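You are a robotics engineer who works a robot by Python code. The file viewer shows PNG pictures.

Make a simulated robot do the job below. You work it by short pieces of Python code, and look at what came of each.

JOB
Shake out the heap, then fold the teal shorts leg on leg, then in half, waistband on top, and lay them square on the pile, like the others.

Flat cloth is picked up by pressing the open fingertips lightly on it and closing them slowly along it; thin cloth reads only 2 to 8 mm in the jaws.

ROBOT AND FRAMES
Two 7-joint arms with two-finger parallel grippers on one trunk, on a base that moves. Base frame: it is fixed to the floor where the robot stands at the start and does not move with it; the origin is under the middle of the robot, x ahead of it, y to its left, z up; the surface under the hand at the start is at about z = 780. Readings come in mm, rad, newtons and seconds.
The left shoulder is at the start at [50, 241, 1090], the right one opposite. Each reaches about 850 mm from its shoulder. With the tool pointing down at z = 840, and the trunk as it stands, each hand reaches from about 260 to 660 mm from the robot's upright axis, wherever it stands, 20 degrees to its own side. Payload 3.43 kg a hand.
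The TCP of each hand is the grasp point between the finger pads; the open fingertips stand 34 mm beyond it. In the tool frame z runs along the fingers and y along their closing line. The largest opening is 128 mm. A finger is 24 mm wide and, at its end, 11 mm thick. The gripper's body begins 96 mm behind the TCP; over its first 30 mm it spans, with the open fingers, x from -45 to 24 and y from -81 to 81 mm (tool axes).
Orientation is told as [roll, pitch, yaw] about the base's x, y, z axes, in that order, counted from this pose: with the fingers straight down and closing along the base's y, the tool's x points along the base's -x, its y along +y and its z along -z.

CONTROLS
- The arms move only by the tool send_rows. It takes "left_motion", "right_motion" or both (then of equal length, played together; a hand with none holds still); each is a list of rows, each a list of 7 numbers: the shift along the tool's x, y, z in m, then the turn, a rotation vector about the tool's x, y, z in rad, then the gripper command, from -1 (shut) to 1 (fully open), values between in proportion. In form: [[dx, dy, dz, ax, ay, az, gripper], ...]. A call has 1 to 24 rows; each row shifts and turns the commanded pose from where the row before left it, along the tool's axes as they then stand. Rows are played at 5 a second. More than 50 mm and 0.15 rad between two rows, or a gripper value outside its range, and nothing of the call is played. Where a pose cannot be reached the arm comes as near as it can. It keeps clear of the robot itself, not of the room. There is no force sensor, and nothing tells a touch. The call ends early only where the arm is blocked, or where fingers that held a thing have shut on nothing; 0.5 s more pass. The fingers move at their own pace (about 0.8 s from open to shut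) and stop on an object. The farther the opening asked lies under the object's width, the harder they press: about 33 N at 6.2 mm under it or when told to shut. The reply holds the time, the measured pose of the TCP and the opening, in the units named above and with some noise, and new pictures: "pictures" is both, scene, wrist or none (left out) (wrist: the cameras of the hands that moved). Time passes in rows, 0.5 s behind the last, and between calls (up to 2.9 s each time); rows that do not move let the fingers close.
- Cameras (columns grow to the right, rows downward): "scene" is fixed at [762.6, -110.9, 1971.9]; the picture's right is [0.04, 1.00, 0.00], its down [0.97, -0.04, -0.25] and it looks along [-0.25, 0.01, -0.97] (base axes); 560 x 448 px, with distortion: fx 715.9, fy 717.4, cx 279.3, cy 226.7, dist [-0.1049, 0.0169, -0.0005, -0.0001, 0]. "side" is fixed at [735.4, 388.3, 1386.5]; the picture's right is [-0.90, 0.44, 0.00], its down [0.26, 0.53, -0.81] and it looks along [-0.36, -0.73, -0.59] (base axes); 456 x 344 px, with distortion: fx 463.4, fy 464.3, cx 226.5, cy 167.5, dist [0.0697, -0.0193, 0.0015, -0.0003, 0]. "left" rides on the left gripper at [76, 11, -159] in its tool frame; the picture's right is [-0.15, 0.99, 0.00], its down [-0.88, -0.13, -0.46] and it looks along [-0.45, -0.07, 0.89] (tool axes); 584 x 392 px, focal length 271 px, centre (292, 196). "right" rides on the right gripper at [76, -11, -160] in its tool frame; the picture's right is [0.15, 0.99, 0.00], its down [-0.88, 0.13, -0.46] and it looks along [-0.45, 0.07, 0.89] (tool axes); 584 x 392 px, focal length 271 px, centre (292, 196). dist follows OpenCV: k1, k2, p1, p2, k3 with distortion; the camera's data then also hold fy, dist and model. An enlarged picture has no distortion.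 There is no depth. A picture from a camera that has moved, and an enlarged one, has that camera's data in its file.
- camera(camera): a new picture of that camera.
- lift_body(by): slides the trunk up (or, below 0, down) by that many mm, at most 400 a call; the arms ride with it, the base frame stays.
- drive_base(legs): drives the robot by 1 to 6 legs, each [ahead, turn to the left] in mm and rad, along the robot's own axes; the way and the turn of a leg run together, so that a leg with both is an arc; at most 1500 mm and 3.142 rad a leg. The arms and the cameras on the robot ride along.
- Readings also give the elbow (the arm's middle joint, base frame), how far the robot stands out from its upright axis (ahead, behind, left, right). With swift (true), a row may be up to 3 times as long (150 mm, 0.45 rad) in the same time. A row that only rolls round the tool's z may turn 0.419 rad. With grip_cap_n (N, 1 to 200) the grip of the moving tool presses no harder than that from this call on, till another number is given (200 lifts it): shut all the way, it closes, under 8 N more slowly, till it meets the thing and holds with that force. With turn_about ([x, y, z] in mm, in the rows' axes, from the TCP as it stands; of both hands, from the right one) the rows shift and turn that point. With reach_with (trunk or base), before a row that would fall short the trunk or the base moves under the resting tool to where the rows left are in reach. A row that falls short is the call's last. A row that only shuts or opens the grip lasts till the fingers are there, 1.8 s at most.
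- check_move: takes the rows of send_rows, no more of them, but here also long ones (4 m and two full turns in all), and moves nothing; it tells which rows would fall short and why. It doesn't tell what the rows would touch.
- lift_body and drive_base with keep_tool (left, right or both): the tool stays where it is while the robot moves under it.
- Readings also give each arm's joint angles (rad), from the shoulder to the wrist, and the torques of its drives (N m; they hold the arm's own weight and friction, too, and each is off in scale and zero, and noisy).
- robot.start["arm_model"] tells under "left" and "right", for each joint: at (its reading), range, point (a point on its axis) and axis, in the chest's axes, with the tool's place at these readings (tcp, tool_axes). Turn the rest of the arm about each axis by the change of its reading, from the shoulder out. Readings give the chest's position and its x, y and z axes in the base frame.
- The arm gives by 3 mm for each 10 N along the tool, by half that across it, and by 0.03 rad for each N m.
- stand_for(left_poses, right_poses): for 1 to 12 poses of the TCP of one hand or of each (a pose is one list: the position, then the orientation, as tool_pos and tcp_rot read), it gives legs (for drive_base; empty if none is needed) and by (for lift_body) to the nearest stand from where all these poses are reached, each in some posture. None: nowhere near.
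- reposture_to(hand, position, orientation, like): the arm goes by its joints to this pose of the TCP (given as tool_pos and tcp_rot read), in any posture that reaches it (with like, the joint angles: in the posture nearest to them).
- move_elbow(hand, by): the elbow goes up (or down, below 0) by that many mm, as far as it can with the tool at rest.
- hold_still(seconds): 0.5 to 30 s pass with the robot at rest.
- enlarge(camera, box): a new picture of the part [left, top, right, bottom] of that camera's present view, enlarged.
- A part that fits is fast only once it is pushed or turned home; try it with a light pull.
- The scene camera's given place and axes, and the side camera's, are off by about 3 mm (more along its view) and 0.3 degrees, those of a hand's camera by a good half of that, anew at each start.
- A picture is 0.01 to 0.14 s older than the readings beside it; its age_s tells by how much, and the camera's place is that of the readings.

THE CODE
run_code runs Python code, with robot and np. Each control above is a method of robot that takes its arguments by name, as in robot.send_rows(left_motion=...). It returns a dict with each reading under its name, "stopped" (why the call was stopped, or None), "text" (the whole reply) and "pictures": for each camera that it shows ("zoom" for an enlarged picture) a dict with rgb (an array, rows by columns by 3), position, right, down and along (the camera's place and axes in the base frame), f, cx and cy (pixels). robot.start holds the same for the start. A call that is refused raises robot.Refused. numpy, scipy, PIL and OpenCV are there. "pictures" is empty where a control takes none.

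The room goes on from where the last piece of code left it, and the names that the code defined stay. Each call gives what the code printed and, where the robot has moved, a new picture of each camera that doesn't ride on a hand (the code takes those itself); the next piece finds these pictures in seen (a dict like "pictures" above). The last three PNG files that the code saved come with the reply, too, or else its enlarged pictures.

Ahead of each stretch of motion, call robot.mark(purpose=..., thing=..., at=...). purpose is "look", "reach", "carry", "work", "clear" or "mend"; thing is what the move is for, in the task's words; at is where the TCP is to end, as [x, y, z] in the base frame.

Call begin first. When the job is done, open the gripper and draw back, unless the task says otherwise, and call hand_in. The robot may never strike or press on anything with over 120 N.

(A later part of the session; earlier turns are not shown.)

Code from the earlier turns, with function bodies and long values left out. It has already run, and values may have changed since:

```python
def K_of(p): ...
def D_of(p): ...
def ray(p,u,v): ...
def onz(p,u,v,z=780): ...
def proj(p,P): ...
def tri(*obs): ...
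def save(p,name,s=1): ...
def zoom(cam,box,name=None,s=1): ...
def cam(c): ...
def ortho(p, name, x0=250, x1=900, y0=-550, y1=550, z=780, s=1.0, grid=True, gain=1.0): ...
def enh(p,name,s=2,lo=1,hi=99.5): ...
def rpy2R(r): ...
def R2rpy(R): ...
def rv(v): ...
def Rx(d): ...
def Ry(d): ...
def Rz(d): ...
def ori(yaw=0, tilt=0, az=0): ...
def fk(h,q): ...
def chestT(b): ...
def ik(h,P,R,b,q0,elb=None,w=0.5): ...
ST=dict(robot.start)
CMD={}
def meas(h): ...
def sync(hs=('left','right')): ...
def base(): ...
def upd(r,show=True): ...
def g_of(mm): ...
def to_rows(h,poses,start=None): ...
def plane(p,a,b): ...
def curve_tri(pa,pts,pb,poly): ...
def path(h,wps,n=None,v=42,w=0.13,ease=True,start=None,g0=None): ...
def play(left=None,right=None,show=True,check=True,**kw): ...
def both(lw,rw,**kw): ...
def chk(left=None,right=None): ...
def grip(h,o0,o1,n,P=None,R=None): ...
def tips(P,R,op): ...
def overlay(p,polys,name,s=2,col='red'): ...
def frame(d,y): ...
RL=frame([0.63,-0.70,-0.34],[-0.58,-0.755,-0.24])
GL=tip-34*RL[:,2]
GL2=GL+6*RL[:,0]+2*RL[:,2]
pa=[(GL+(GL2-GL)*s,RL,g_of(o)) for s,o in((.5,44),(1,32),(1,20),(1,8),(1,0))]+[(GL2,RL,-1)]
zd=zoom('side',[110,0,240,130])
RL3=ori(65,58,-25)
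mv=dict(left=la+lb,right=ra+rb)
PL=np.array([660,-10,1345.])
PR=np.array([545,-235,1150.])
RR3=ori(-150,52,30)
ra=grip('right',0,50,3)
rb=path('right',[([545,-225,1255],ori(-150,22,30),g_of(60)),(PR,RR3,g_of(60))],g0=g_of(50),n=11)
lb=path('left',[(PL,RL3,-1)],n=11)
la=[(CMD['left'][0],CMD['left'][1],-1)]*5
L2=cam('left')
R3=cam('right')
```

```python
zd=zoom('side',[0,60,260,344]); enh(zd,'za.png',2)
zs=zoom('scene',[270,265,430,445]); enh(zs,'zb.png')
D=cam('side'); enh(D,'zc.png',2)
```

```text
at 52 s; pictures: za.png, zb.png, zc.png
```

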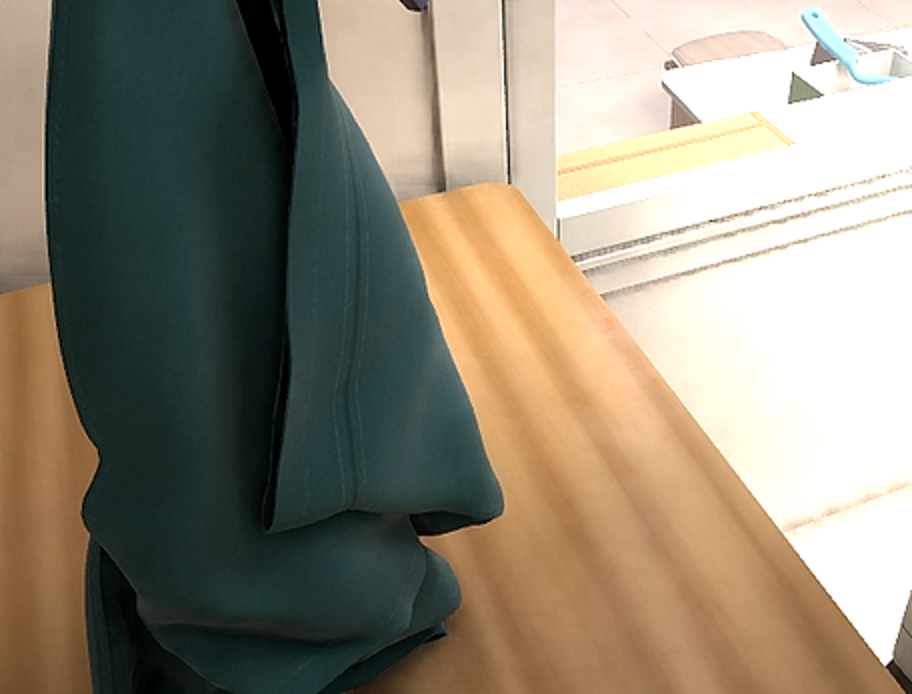

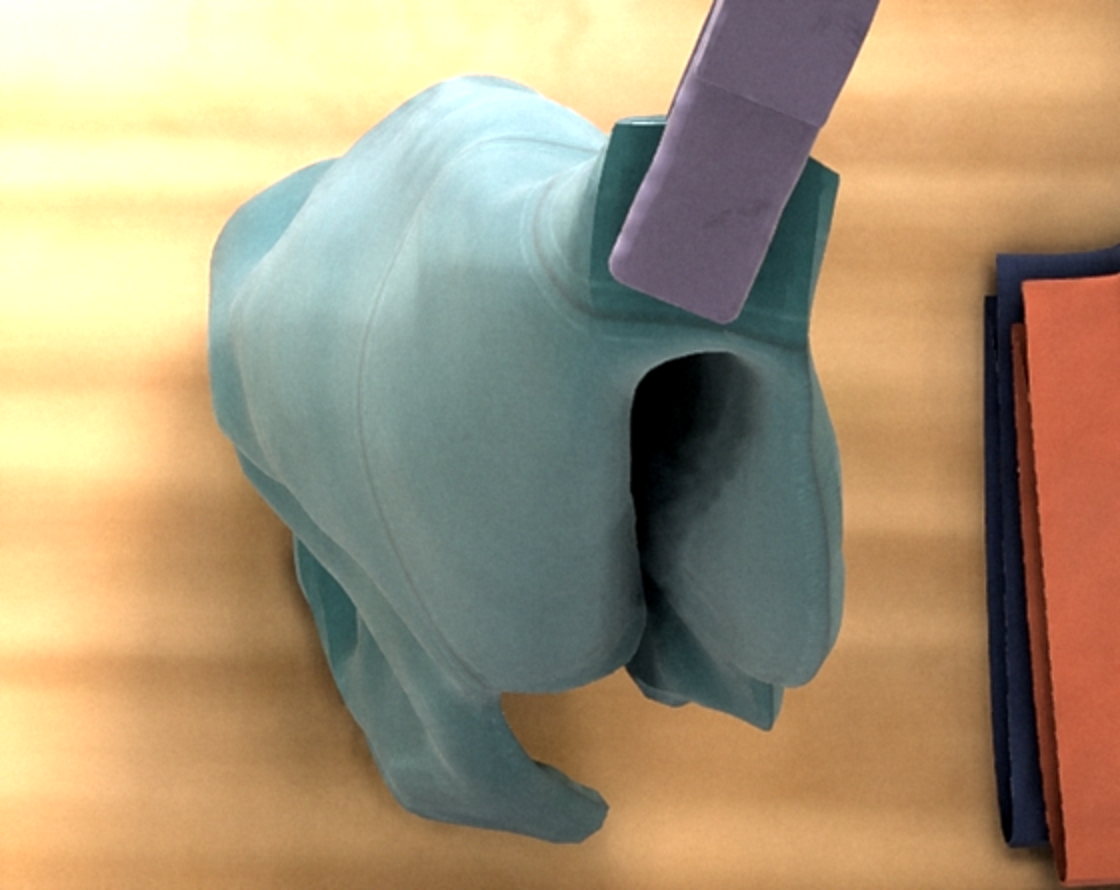

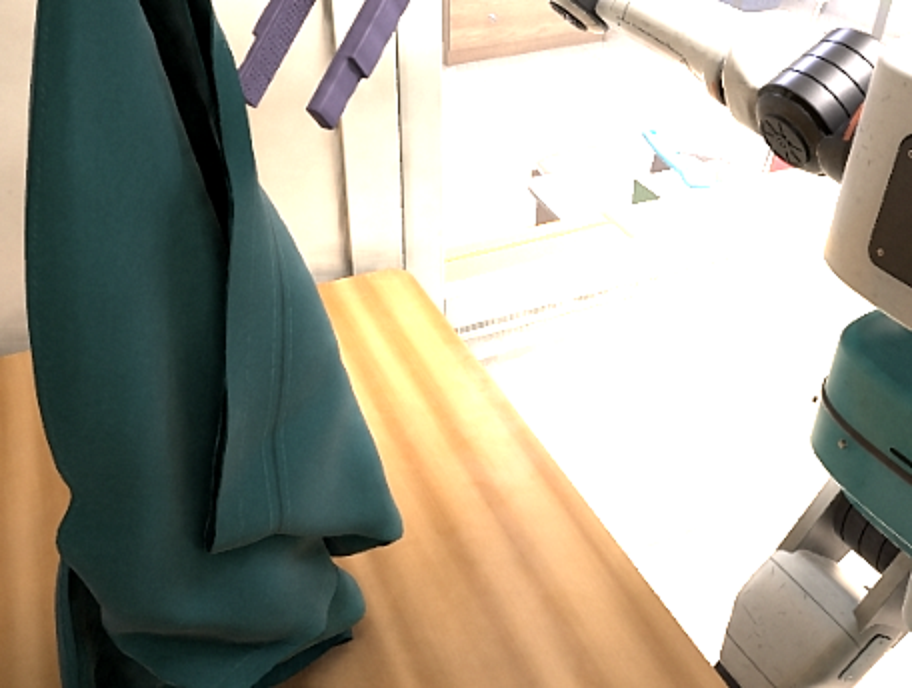

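```python
PL=np.array([478,40,1350.]); RL4=ori(5,58,-85)
PR=np.array([570,-150,1050.]); RR4=ori(-75,72,105)
print(ik('left',PL,RL4,base(),np.array(ST['left_joint angles'])))
print(ik('right',PR,RR4,base(),np.array(ST['right_joint angles'])))
mv=both([([560,25,1410],ori(35,68,-55),-1),(PL,RL4,-1)],[([560,-215,1110],ori(-112,62,68),g_of(60)),(PR,RR4,g_of(60))],w=0.1,v=35)
print(len(mv['left'])); chk(**mv)
```

```text
(array([ 2.41126891,  0.36912002, -1.53303552,  1.23212926, -0.47493449,
        1.16347192, -1.96897533]), np.float64(0.0016121408265690573), array([ 323.63281657,  451.2755041 , 1311.49370634]), array([ 460.61985607,  239.38368297, 1475.05984001]))
(array([ 1.657156  ,  0.99781418, -1.60478207,  1.06792735, -0.2867613 ,
        1.75078698, -1.56969899]), np.float64(0.004346436413031301), array([ 328.05411306, -373.975429  , 1105.53334657]), array([ 628.09324885, -366.8159845 , 1122.87834142]))
15
every row is in reach
at 52 s; pictures: scene, side
```

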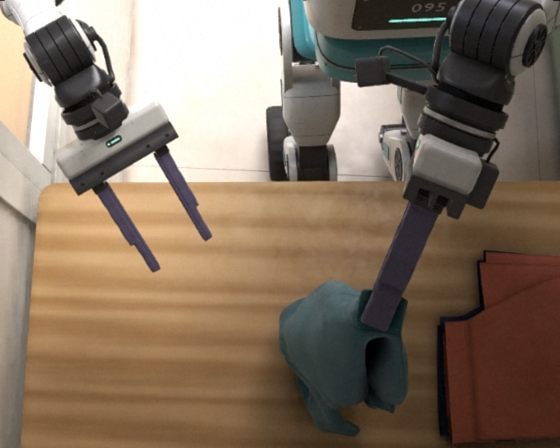

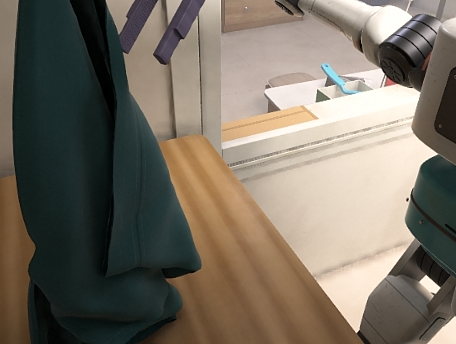

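```python
robot.mark(purpose='reach',thing='right end of the waistband',at=[535,-10,1020])
r=play(**mv)
R3=cam('right'); save(R3,'r.png',2); D=cam('side'); enh(D,'zc.png',2)
```

```text
t 55.1 stopped None base [8.3600e+01 1.1180e+02 2.1000e-02 1.0903e+03] out [580.0, 280.0, 400.0, 550.0]
  left [477.1, 39.7, 1350.4] [-1.014, -0.002, 0.087] open 3.2 elb [322.0, 452.0, 1313.0] q [ 2.42  0.36 -1.54  1.23 -0.46  1.16 -1.97]
  right [570.1, -149.9, 1050.0] [-0.009, 1.26, -1.318] open 60.2 elb [328.0, -367.0, 1141.1] q [ 1.89  0.96 -2.03  1.06 -0.08  1.73 -1.7 ]
at 56 s; pictures: scene, side, r.png, zc.png
```

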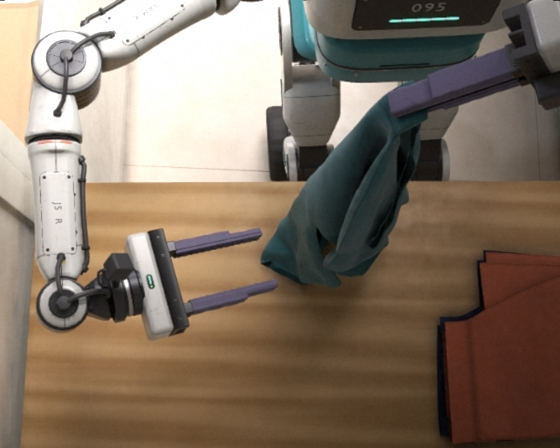

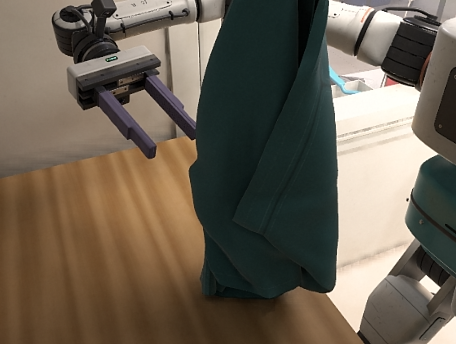

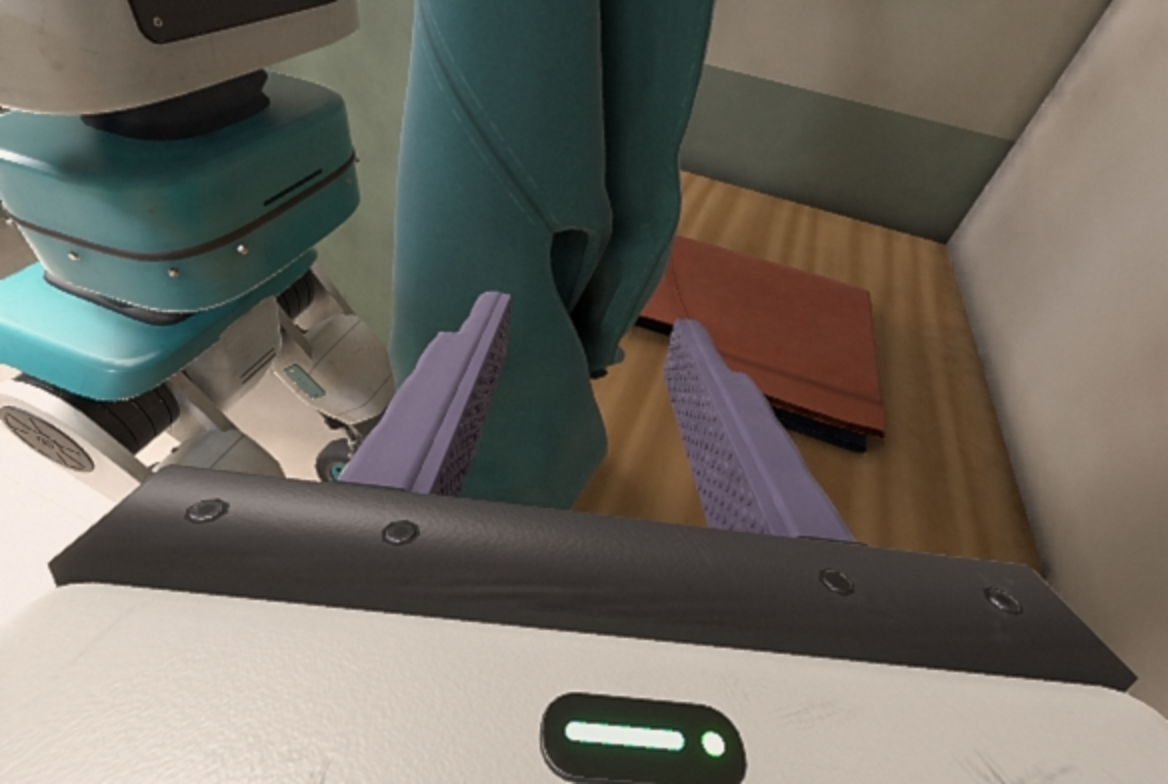

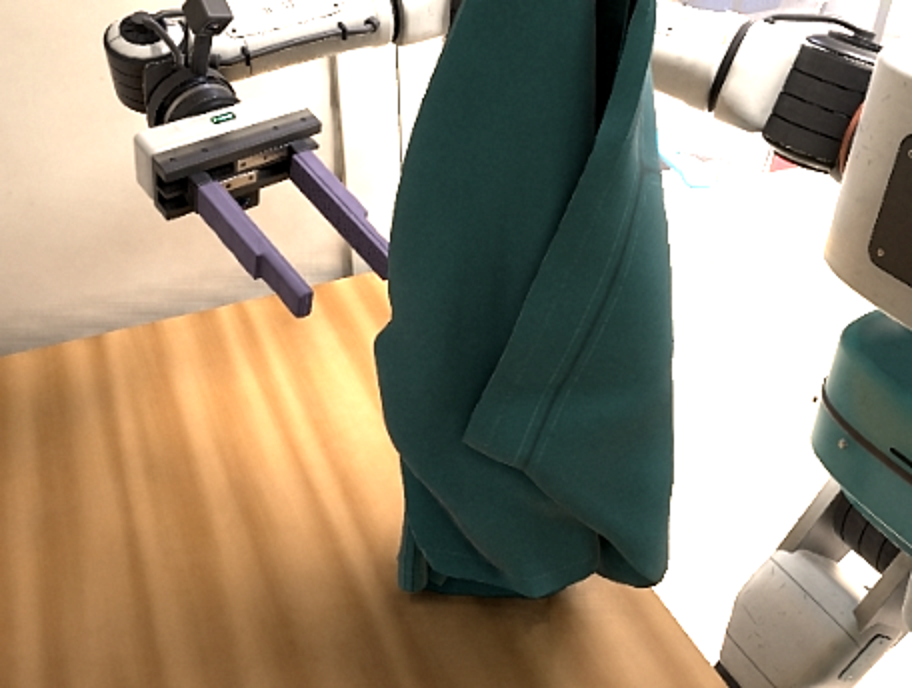

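```python
zd=zoom('side',[170,100,350,310]); enh(zd,'za.png',2)
zs=zoom('scene',[300,130,440,295]); enh(zs,'zb.png')
L2=cam('left'); save(L2,'l.png',2)
```

```text
at 59 s; pictures: za.png, zb.png, l.png
```

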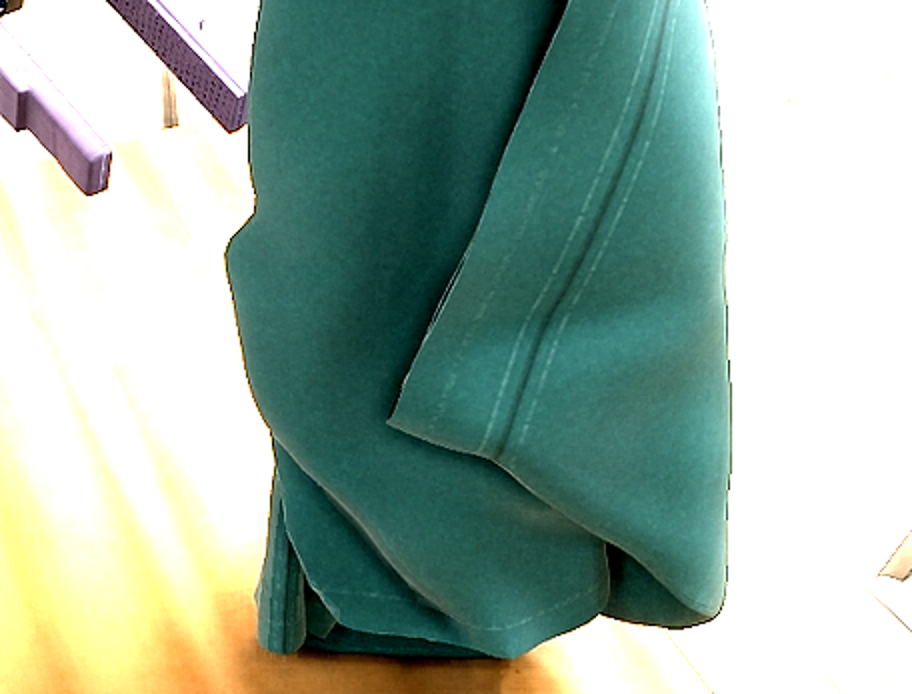

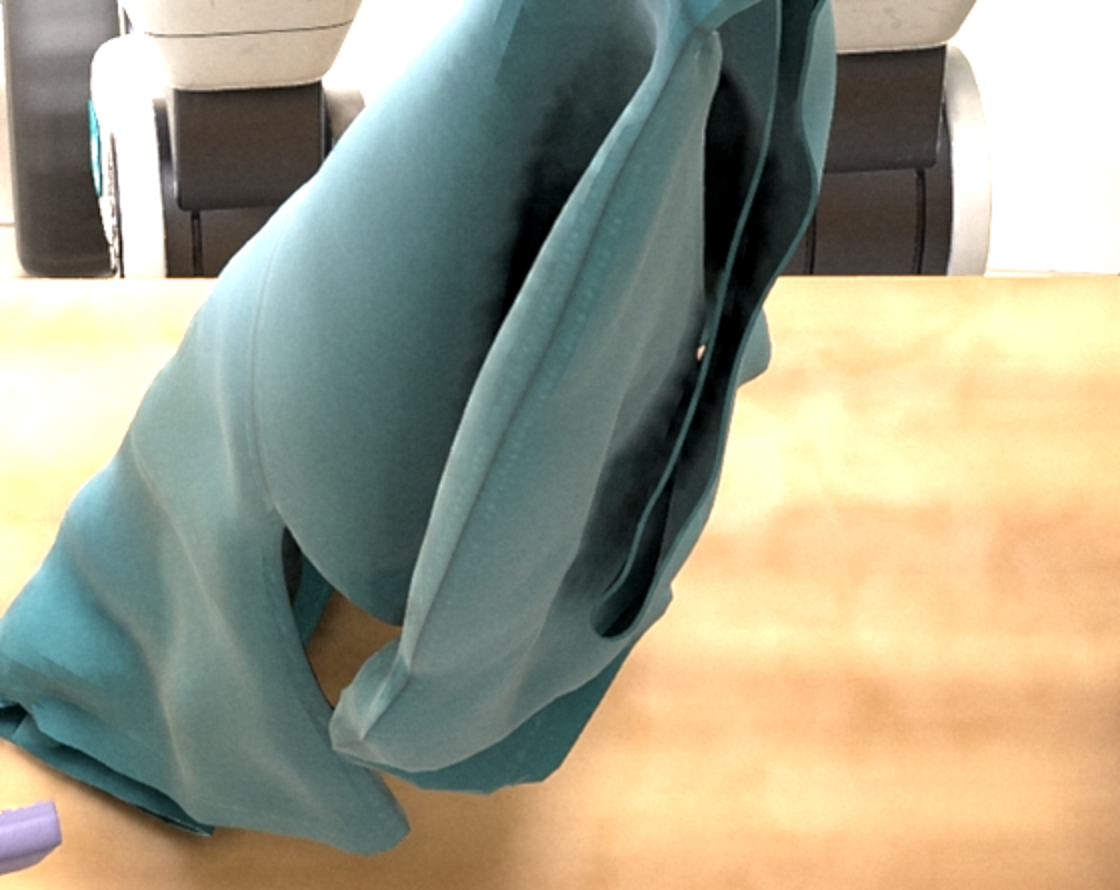

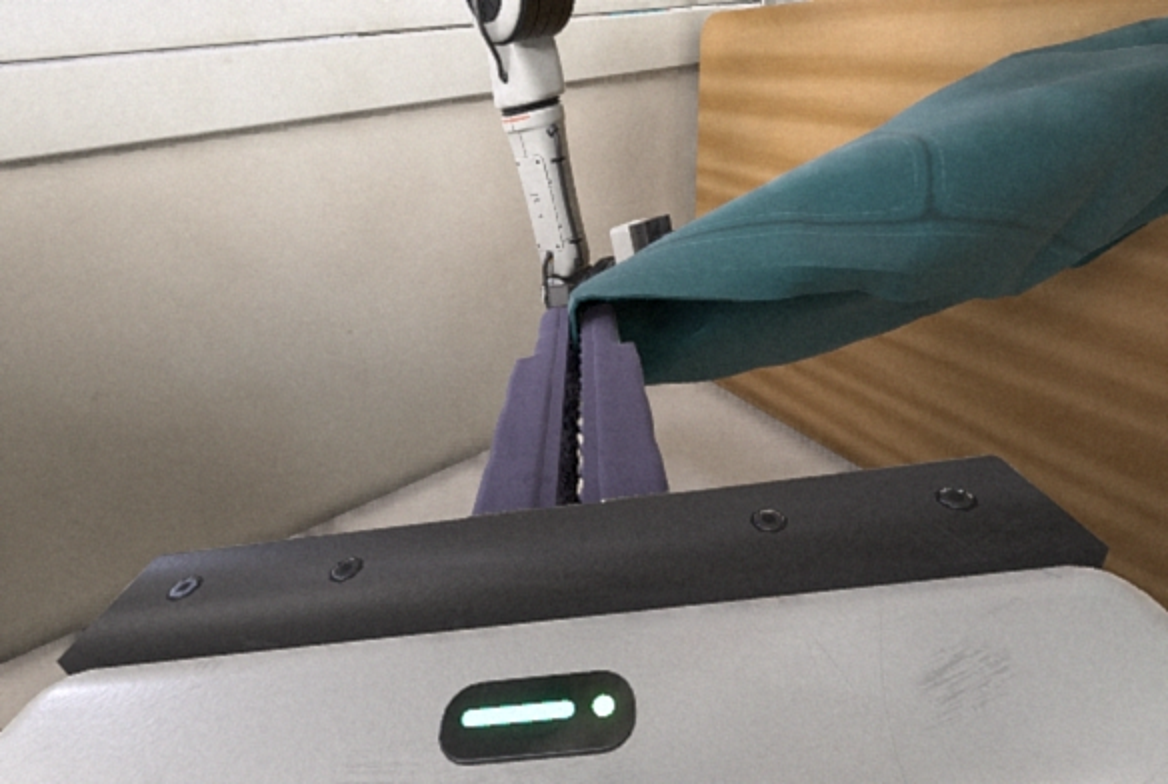

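```python
A=tri((zs,608/2,636/2),(zd,389/2,421/2)); print('top',A)
B=tri((zs,672/2,592/2),(zd,497/2,460/2)); print('seam',B)
print('outer edge')
E=curve_tri(zs,np.array([(640,608),(662,550),(700,490),(725,420),(745,340)])/2,zd,np.array([(389,421),(405,385),(440,310),(468,250),(500,170),(545,60),(570,0)])/2)
print('N kink',tri((zs,335/2,748/2),(zd,227/2,250/2)),tri((zs,410/2,672/2),(zd,255/2,205/2)))
print('hip',tri((zs,770/2,365/2),(zd,720/2,610/2)))
for z in(1000,1020,1040): print(z,onz(zs,595/2,615/2,z),onz(zs,635/2,530/2,z))
```

```text
top (array([ 548.38824379,   37.34641407, 1011.22342842]), [np.float64(3.1908512299090357), np.float64(3.1908512299091107)])
seam (array([526.5588569 ,  59.90988996, 999.40424327]), [np.float64(11.728047545434988), np.float64(11.728047545434935)])
outer edge
[ 547.   44. 1021.] 0.02
[ 538.   46. 1047.] 0.08
[ 531.   51. 1076.] 0.08
[ 522.   54. 1105.] 0.05
[ 511.   54. 1135.] 0.11
N kink (array([ 579.22257926,  -36.77429107, 1045.99671488]), [np.float64(5.072155448090426), np.float64(5.0721554480902435)]) (array([ 570.48574207,  -20.75215443, 1074.8201381 ]), [np.float64(1.7369395629117341), np.float64(1.7369395629118705)])
hip (array([448.65148454, 104.94173117, 928.70293273]), [np.float64(8.713746828049972), np.float64(8.713746828050054)])
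1000 [ 543.37145744   35.23077337 1000.        ] [ 521.14244371   47.42561875 1000.        ]
1020 [ 547.88279693   32.22365796 1020.        ] [ 526.11121738   44.16755478 1020.        ]
1040 [ 552.39413642   29.21654255 1040.        ] [ 531.07999104   40.90949081 1040.        ]
at 59 s; pictures: none, as the robot has not moved
```

```python
def at_tip(tip,R): return np.array(tip,float)-34*R[:,2]
Ra=ori(113-180,72,113); Pa=at_tip([594,2,1040],Ra)
Rm=ori(105-180,72,105); Pm=at_tip([600,-70,1040],Rm)
Rb=ori(125-180,72,125); Pb=at_tip([522,63,1019],Rb)
for P,R in((Pm,Rm),(Pa,Ra),(Pb,Rb)): print([np.round(v,2) for v in ik('right',P,R,base(),np.array(ST['right_joint angles']))])
pa=path('right',[(Pm,Rm,g_of(44)),(Pa,Ra,g_of(40))],v=30)
chk(right=pa+path('right',[(Pb,Rb,g_of(40))],start=(Pa,Ra),g0=g_of(40)))
robot.mark(purpose='reach',thing='right end of the waistband',at=[float(v) for v in Pb])
r=play(right=pa)
R3=cam('right'); save(R3,'r.png',2)
zd=zoom('side',[170,100,350,310]); enh(zd,'za.png',2)
zs=zoom('scene',[300,150,440,315]); enh(zs,'zb.png')
```

```text
[array([ 1.84,  0.8 , -2.  ,  0.94, -0.04,  1.69, -1.7 ]), np.float64(0.0), array([ 366.78, -332.58, 1142.16]), array([ 666.46, -318.05, 1123.39])]
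[array([ 1.8 ,  0.62, -1.97,  0.9 , -0.02,  1.69, -1.7 ]), np.float64(0.0), array([ 399.32, -288.8 , 1142.81]), array([ 694.34, -234.39, 1123.39])]
[array([ 1.8 ,  0.6 , -1.96,  1.17, -0.04,  1.6 , -1.74]), np.float64(0.0), array([ 403.47, -281.49, 1143.87]), array([ 669.3 , -147.36, 1102.39])]
every row is in reach
t 60.8 stopped None base [8.3600e+01 1.1180e+02 2.1000e-02 1.0902e+03] out [650.0, 280.0, 400.0, 470.0]
  left [477.5, 39.8, 1350.1] [-1.012, -0.002, 0.089] open 3.2 elb [322.0, 452.0, 1313.0] q [ 2.42  0.36 -1.54  1.23 -0.46  1.16 -1.97]
  right [607.5, -27.7, 1050.6] [-0.009, 1.255, -1.176] open 39.6 elb [400.0, -285.0, 1143.0] q [ 1.8   0.62 -1.97  0.88 -0.02  1.7  -1.7 ]
at 62 s; pictures: scene, side, r.png, za.png, zb.png
```

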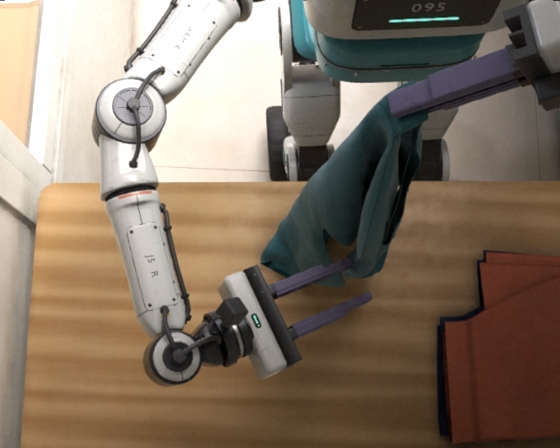

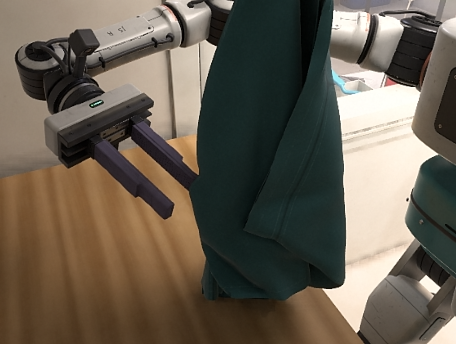

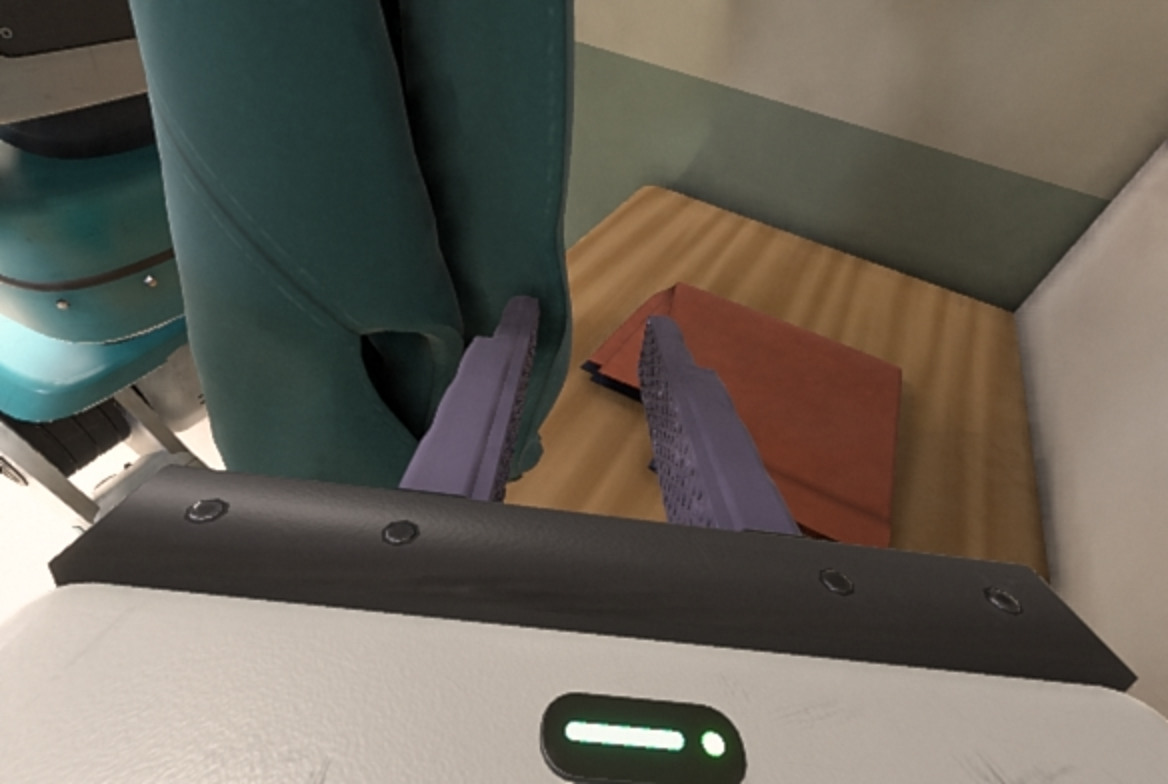

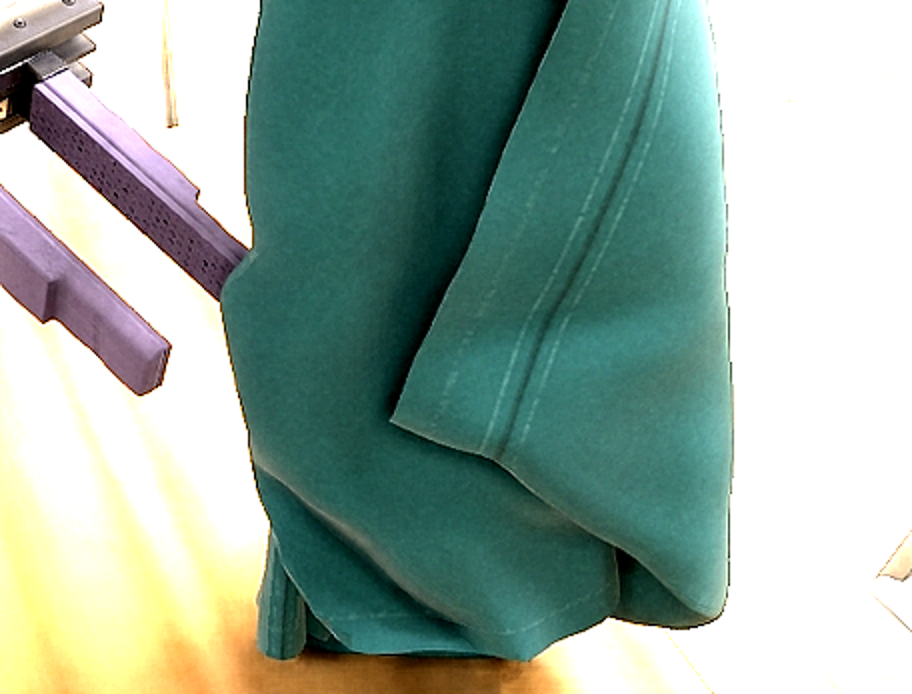

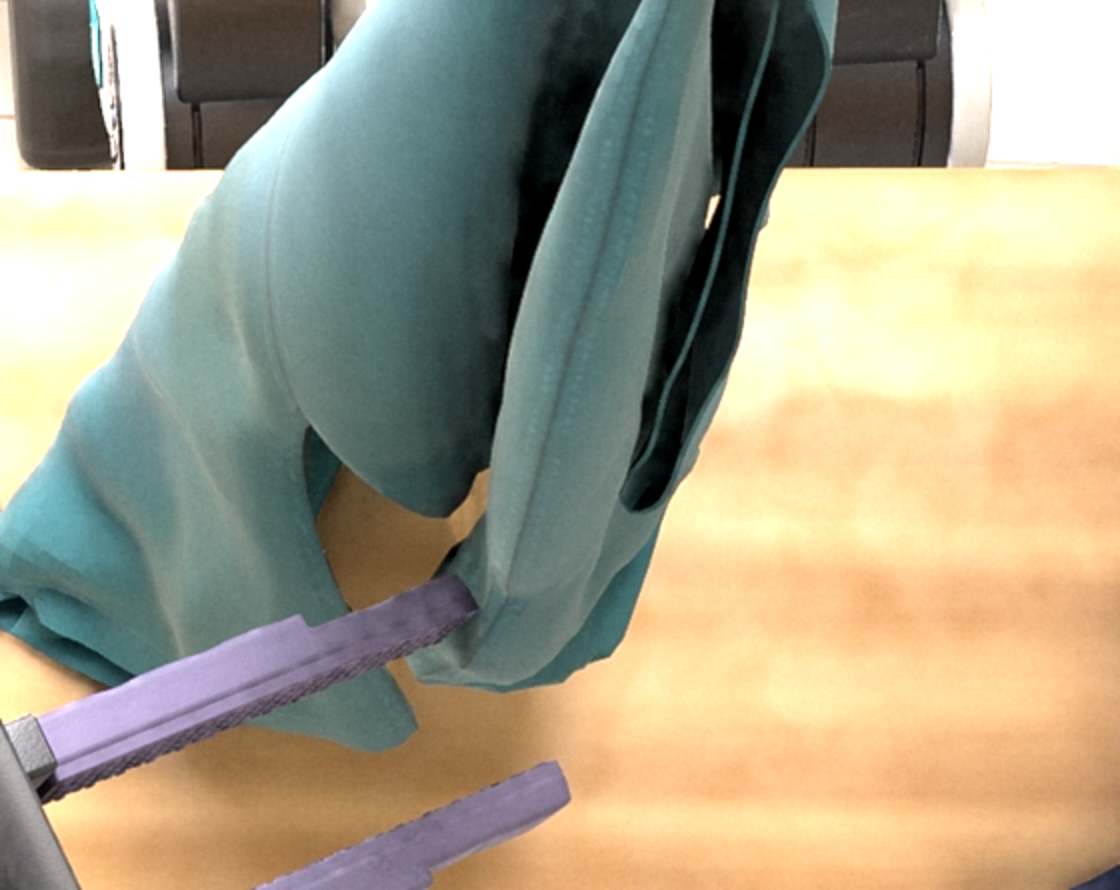

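```python
RL5=ori(-18,66,-108); PL=at_tip([452,22,1378],RL5)
Ra=ori(113-180,72,113); Pa=at_tip([603,-8,1078],Ra)
mv=both([(PL,RL5,-1)],[(Pa,Ra,g_of(40))],v=20,w=0.08)
robot.mark(purpose='mend',thing='right end of the waistband: turn it to the right hand',at=[float(v) for v in PL])
r=play(**mv)
robot.hold_still(seconds=0.5) if False else None
R3=cam('right'); save(R3,'r.png',2)
zd=zoom('side',[170,60,350,270]); enh(zd,'za.png',2)
zs=zoom('scene',[280,130,420,295]); enh(zs,'zb.png')
```

```text
t 63.8 stopped None base [8.3600e+01 1.1180e+02 2.1000e-02 1.0902e+03] out [660.0, 280.0, 360.0, 460.0]
  left [461.4, 51.2, 1391.3] [-1.15, 0.002, -0.314] open 3.2 elb [361.0, 408.0, 1289.1] q [ 2.26  0.22 -1.33  0.85 -0.3   1.5  -2.3 ]
  right [616.1, -38.2, 1089.0] [-0.009, 1.255, -1.176] open 39.6 elb [405.0, -273.0, 1153.0] q [ 1.83  0.57 -1.94  0.75 -0.01  1.81 -1.64]
at 65 s; pictures: scene, side, r.png, za.png, zb.png
```

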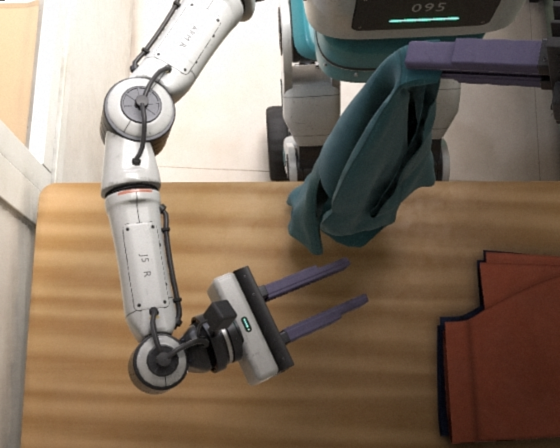

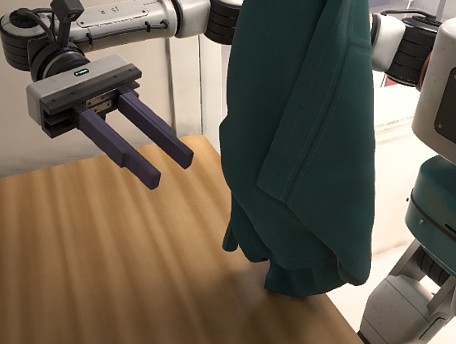

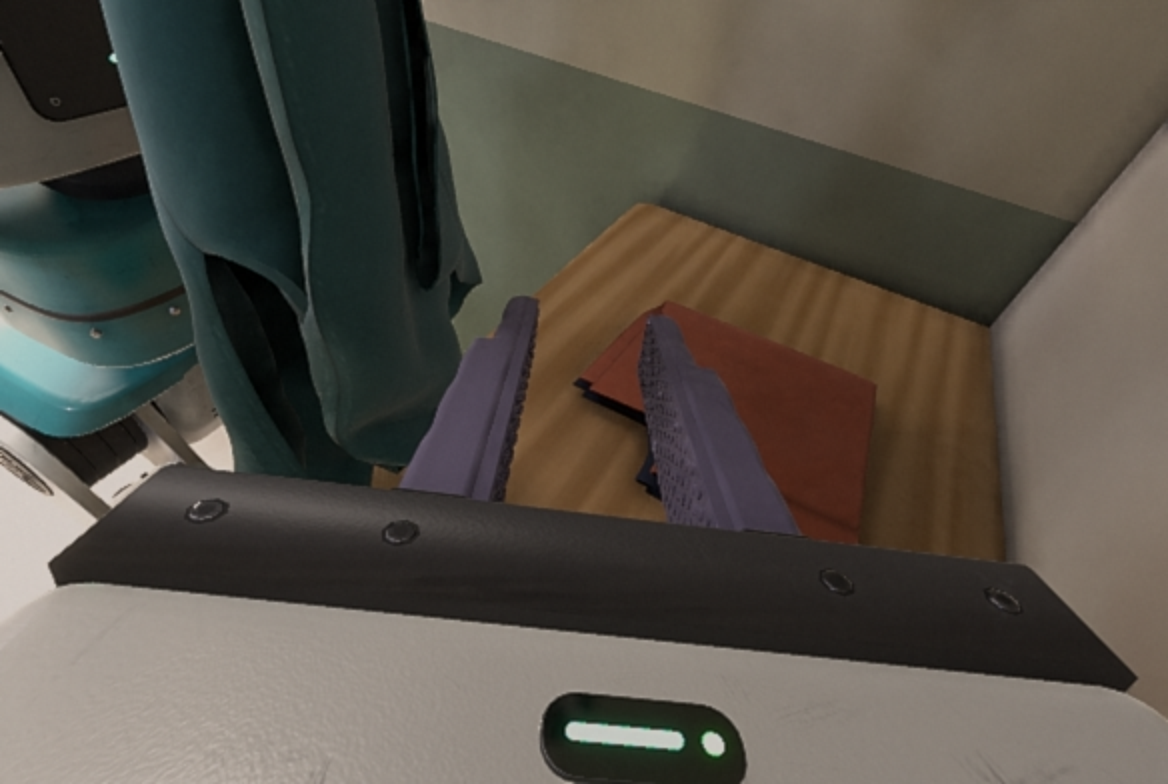

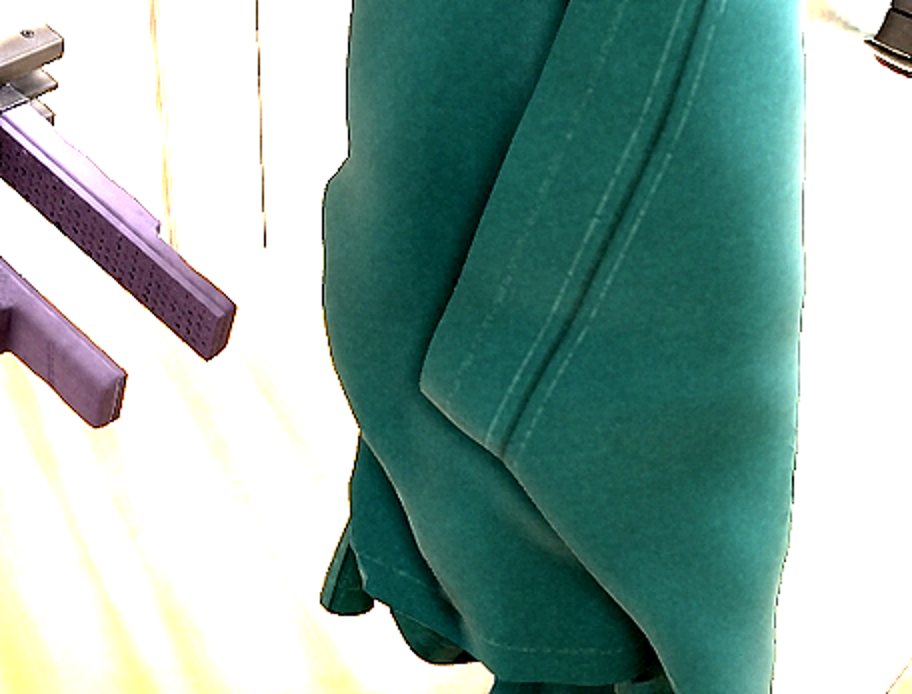

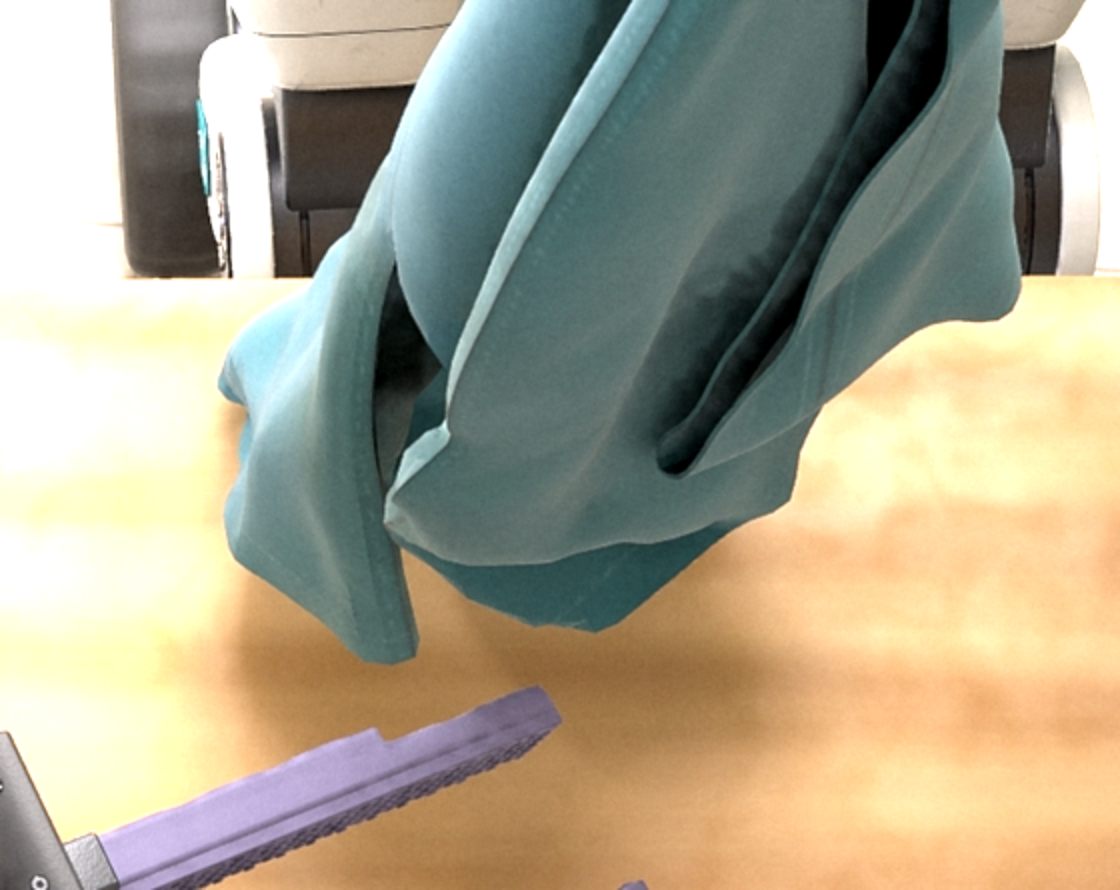

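```python
zr=zoom('right',[130,50,280,200]); enh(zr,'zc.png')
zd=zoom('side',[170,60,350,270]); enh(zd,'za.png',2)
zs=zoom('scene',[280,130,420,295]); enh(zs,'zb.png')
```

```text
at 69 s; pictures: zc.png, za.png, zb.png
```

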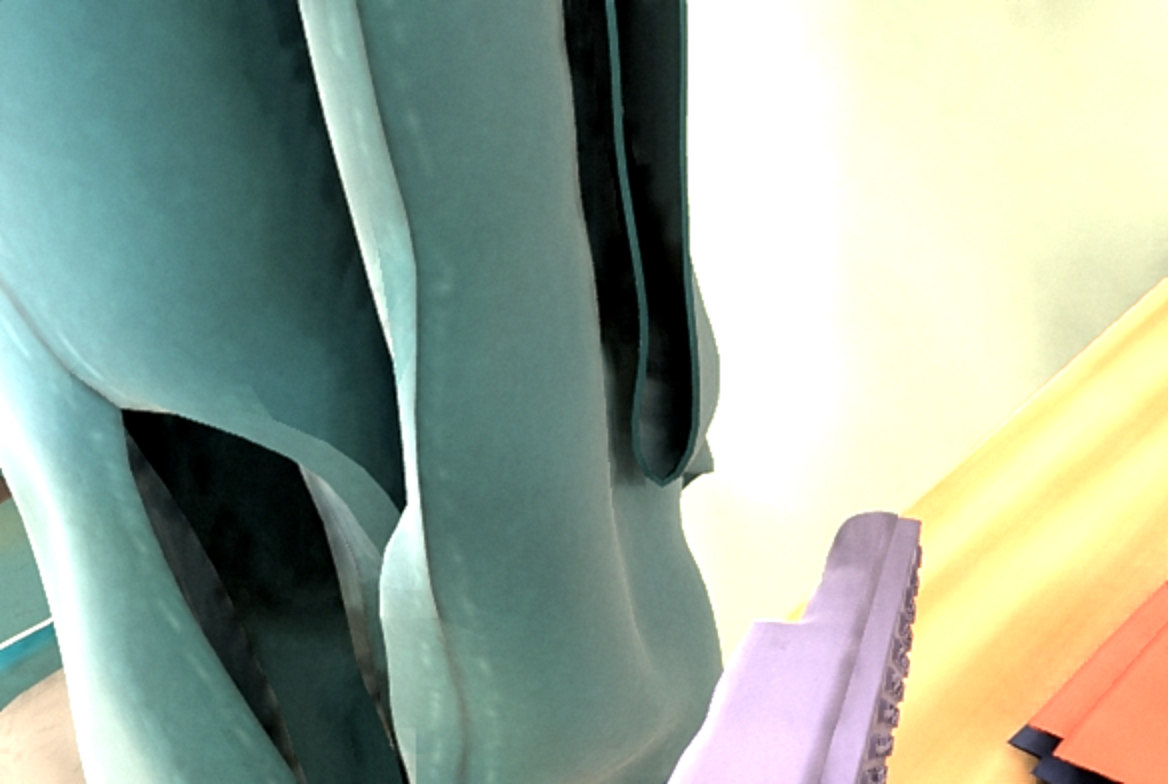

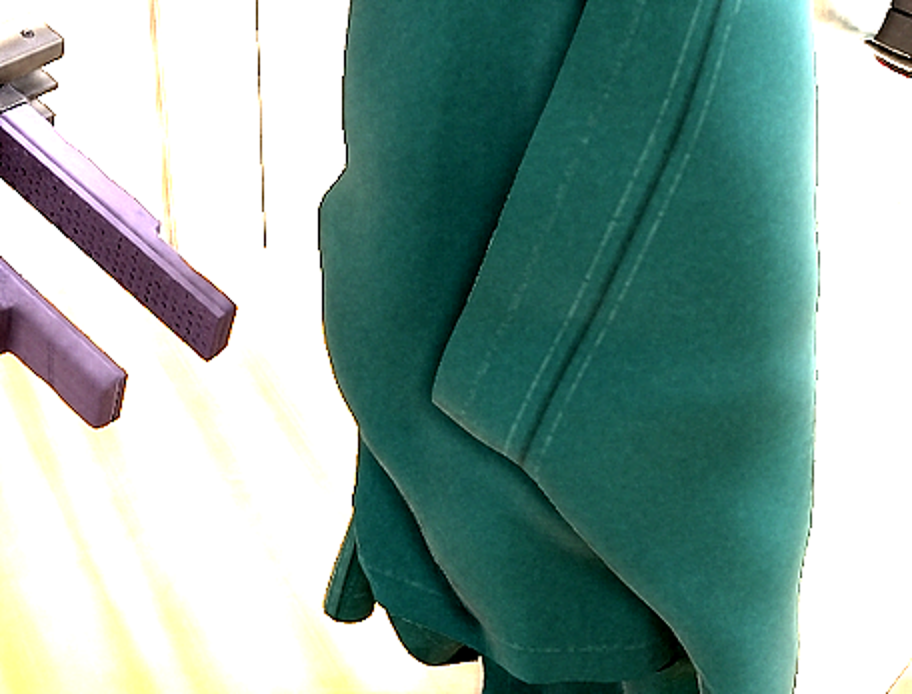

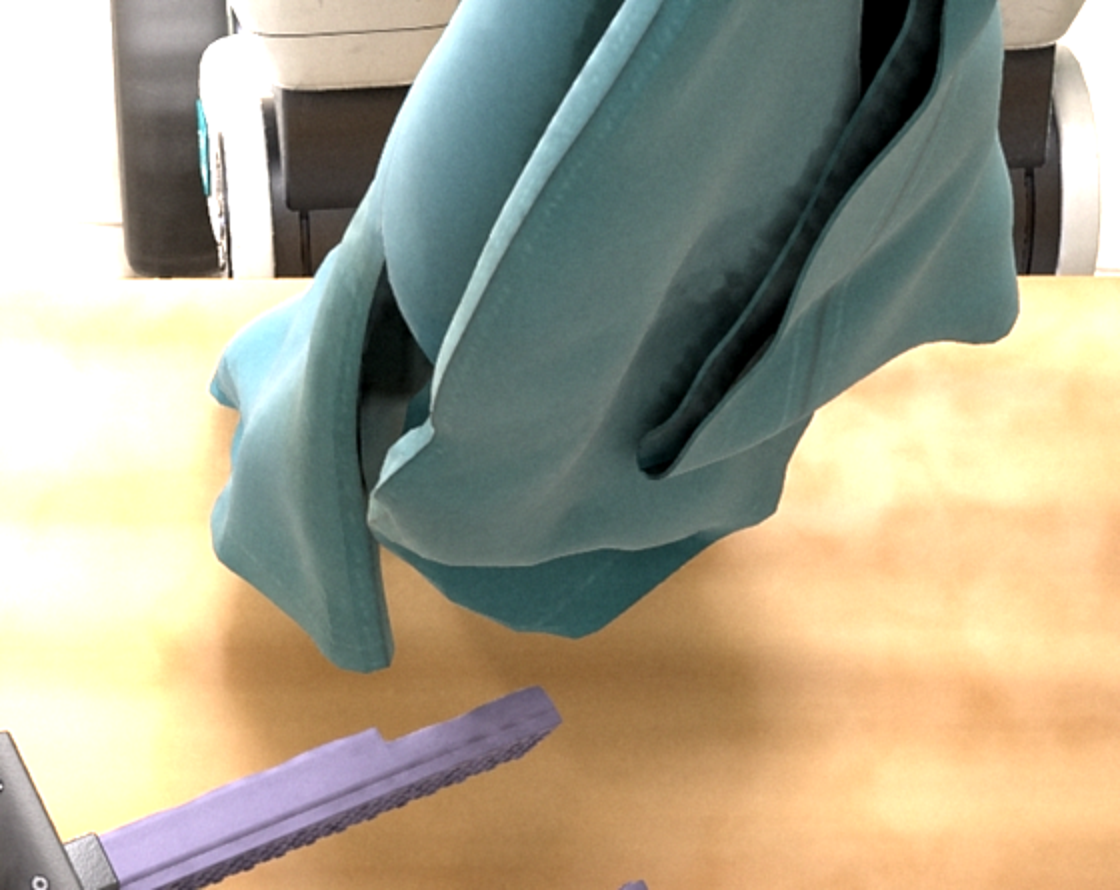

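```python
A=tri((zs,654/2,474/2),(zd,433/2,402/2),(zr,662/2,481/2)); print('top',A, tri((zs,654/2,474/2),(zr,662/2,481/2)))
B=tri((zs,785/2,430/2),(zd,523/2,462/2)); print('seam',B)
print('outer edge')
E=curve_tri(zs,np.array([(700,425),(745,370),(785,320),(815,235)])/2,zd,np.array([(433,402),(442,355),(475,270),(520,160),(585,0)])/2)
print('inner edge')
E=curve_tri(zr,np.array([(636,430),(644,330),(625,180),(610,20)])/2,zs,np.array([(640,445),(675,410),(705,365),(770,285),(815,205),(860,110)])/2)
print('N kink',tri((zs,433/2,425/2),(zr,415/2,500/2),(zd,347/2,168/2)))
zs2=zoom('scene',[280,130,420,295]); print(np.abs(zs2['rgb'].astype(int)-zs['rgb']).mean()); enh(zs2,'zb.png')
```

```text
top (array([ 518.40190913,   17.05111593, 1053.94418674]), [np.float64(1.0630858851251825), np.float64(0.9060658249348946), np.float64(0.6542292356874947)]) (array([ 518.47620449,   17.36725146, 1053.05413258]), [np.float64(0.7025437215699855), np.float64(0.7025437215699316)])
seam (array([ 505.24852023,   52.8710071 , 1048.24602968]), [np.float64(2.723110010637412), np.float64(2.723110010637407)])
outer edge
[ 517.   25. 1088.] 0.04
[ 512.   32. 1118.] 0.12
[ 508.   37. 1143.] 0.11
[ 499.   40. 1173.] 0.24
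inner edge
[ 515.   13. 1065.] 0.45
[ 521.   10. 1088.] 0.21
[ 510.   22. 1105.] 0.0
[ 503.   30. 1126.] 0.04
N kink (array([ 522.49743191,  -47.19259037, 1104.37186196]), [np.float64(7.801637538305702), np.float64(14.354401698647308), np.float64(11.61381171726677)])
1.709819422150883
at 69 s; pictures: zb.png
```

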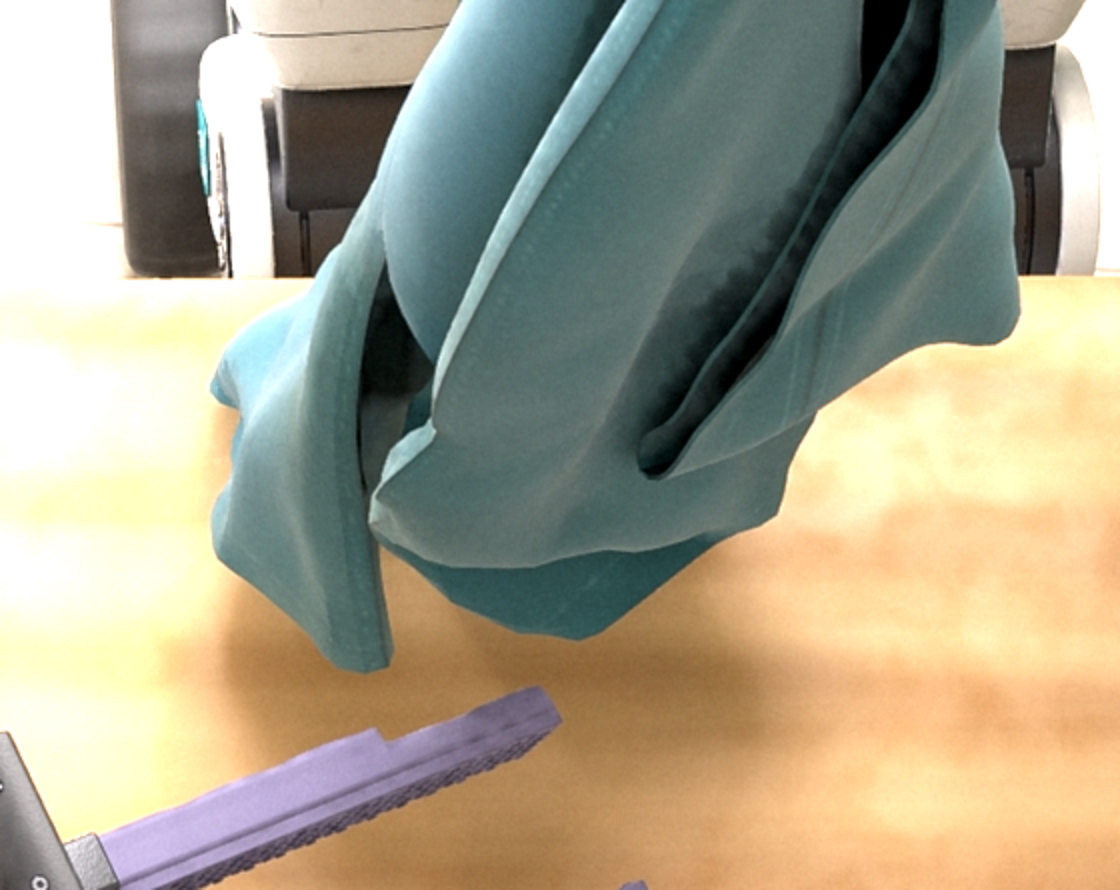

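```python
Rb=ori(117-180,80,117)
mid=np.array([516.5,21,1077.]); d=Rb[:,2]; out=np.array([np.sin(np.radians(117)),-np.cos(np.radians(117)),0])
tipG=mid+35*d+2*out
Pb=at_tip(tipG,Rb); P1=at_tip(mid-25*d+8*out,Rb); P2=at_tip(mid-4*d+1*out,Rb)
pa=path('right',[(P1,Rb,g_of(32)),(P2,Rb,g_of(32)),(Pb,Rb,g_of(32))],v=18)
robot.mark(purpose='reach',thing='right end of the waistband',at=[float(v) for v in Pb])
r=play(right=pa)
zr=zoom('right',[210,80,380,240]); enh(zr,'zc.png')
zd=zoom('side',[170,60,350,270]); enh(zd,'za.png',2)
zs=zoom('scene',[280,130,420,295]); enh(zs,'zb.png')
```

```text
t 70.9 stopped None base [8.3600e+01 1.1180e+02 2.1000e-02 1.0895e+03] out [580.0, 280.0, 360.0, 520.0]
  left [461.1, 51.2, 1391.8] [-1.15, 0.0, -0.312] open 3.2 elb [361.0, 407.0, 1289.0] q [ 2.26  0.21 -1.33  0.84 -0.3   1.5  -2.3 ]
  right [518.2, 22.7, 1077.7] [0.019, 1.396, -1.08] open 33.6 elb [363.0, -332.0, 1150.0] q [ 1.87  0.8  -1.95  1.42  0.07  1.44 -1.67]
at 72 s; pictures: scene, side, zc.png, za.png, zb.png
```

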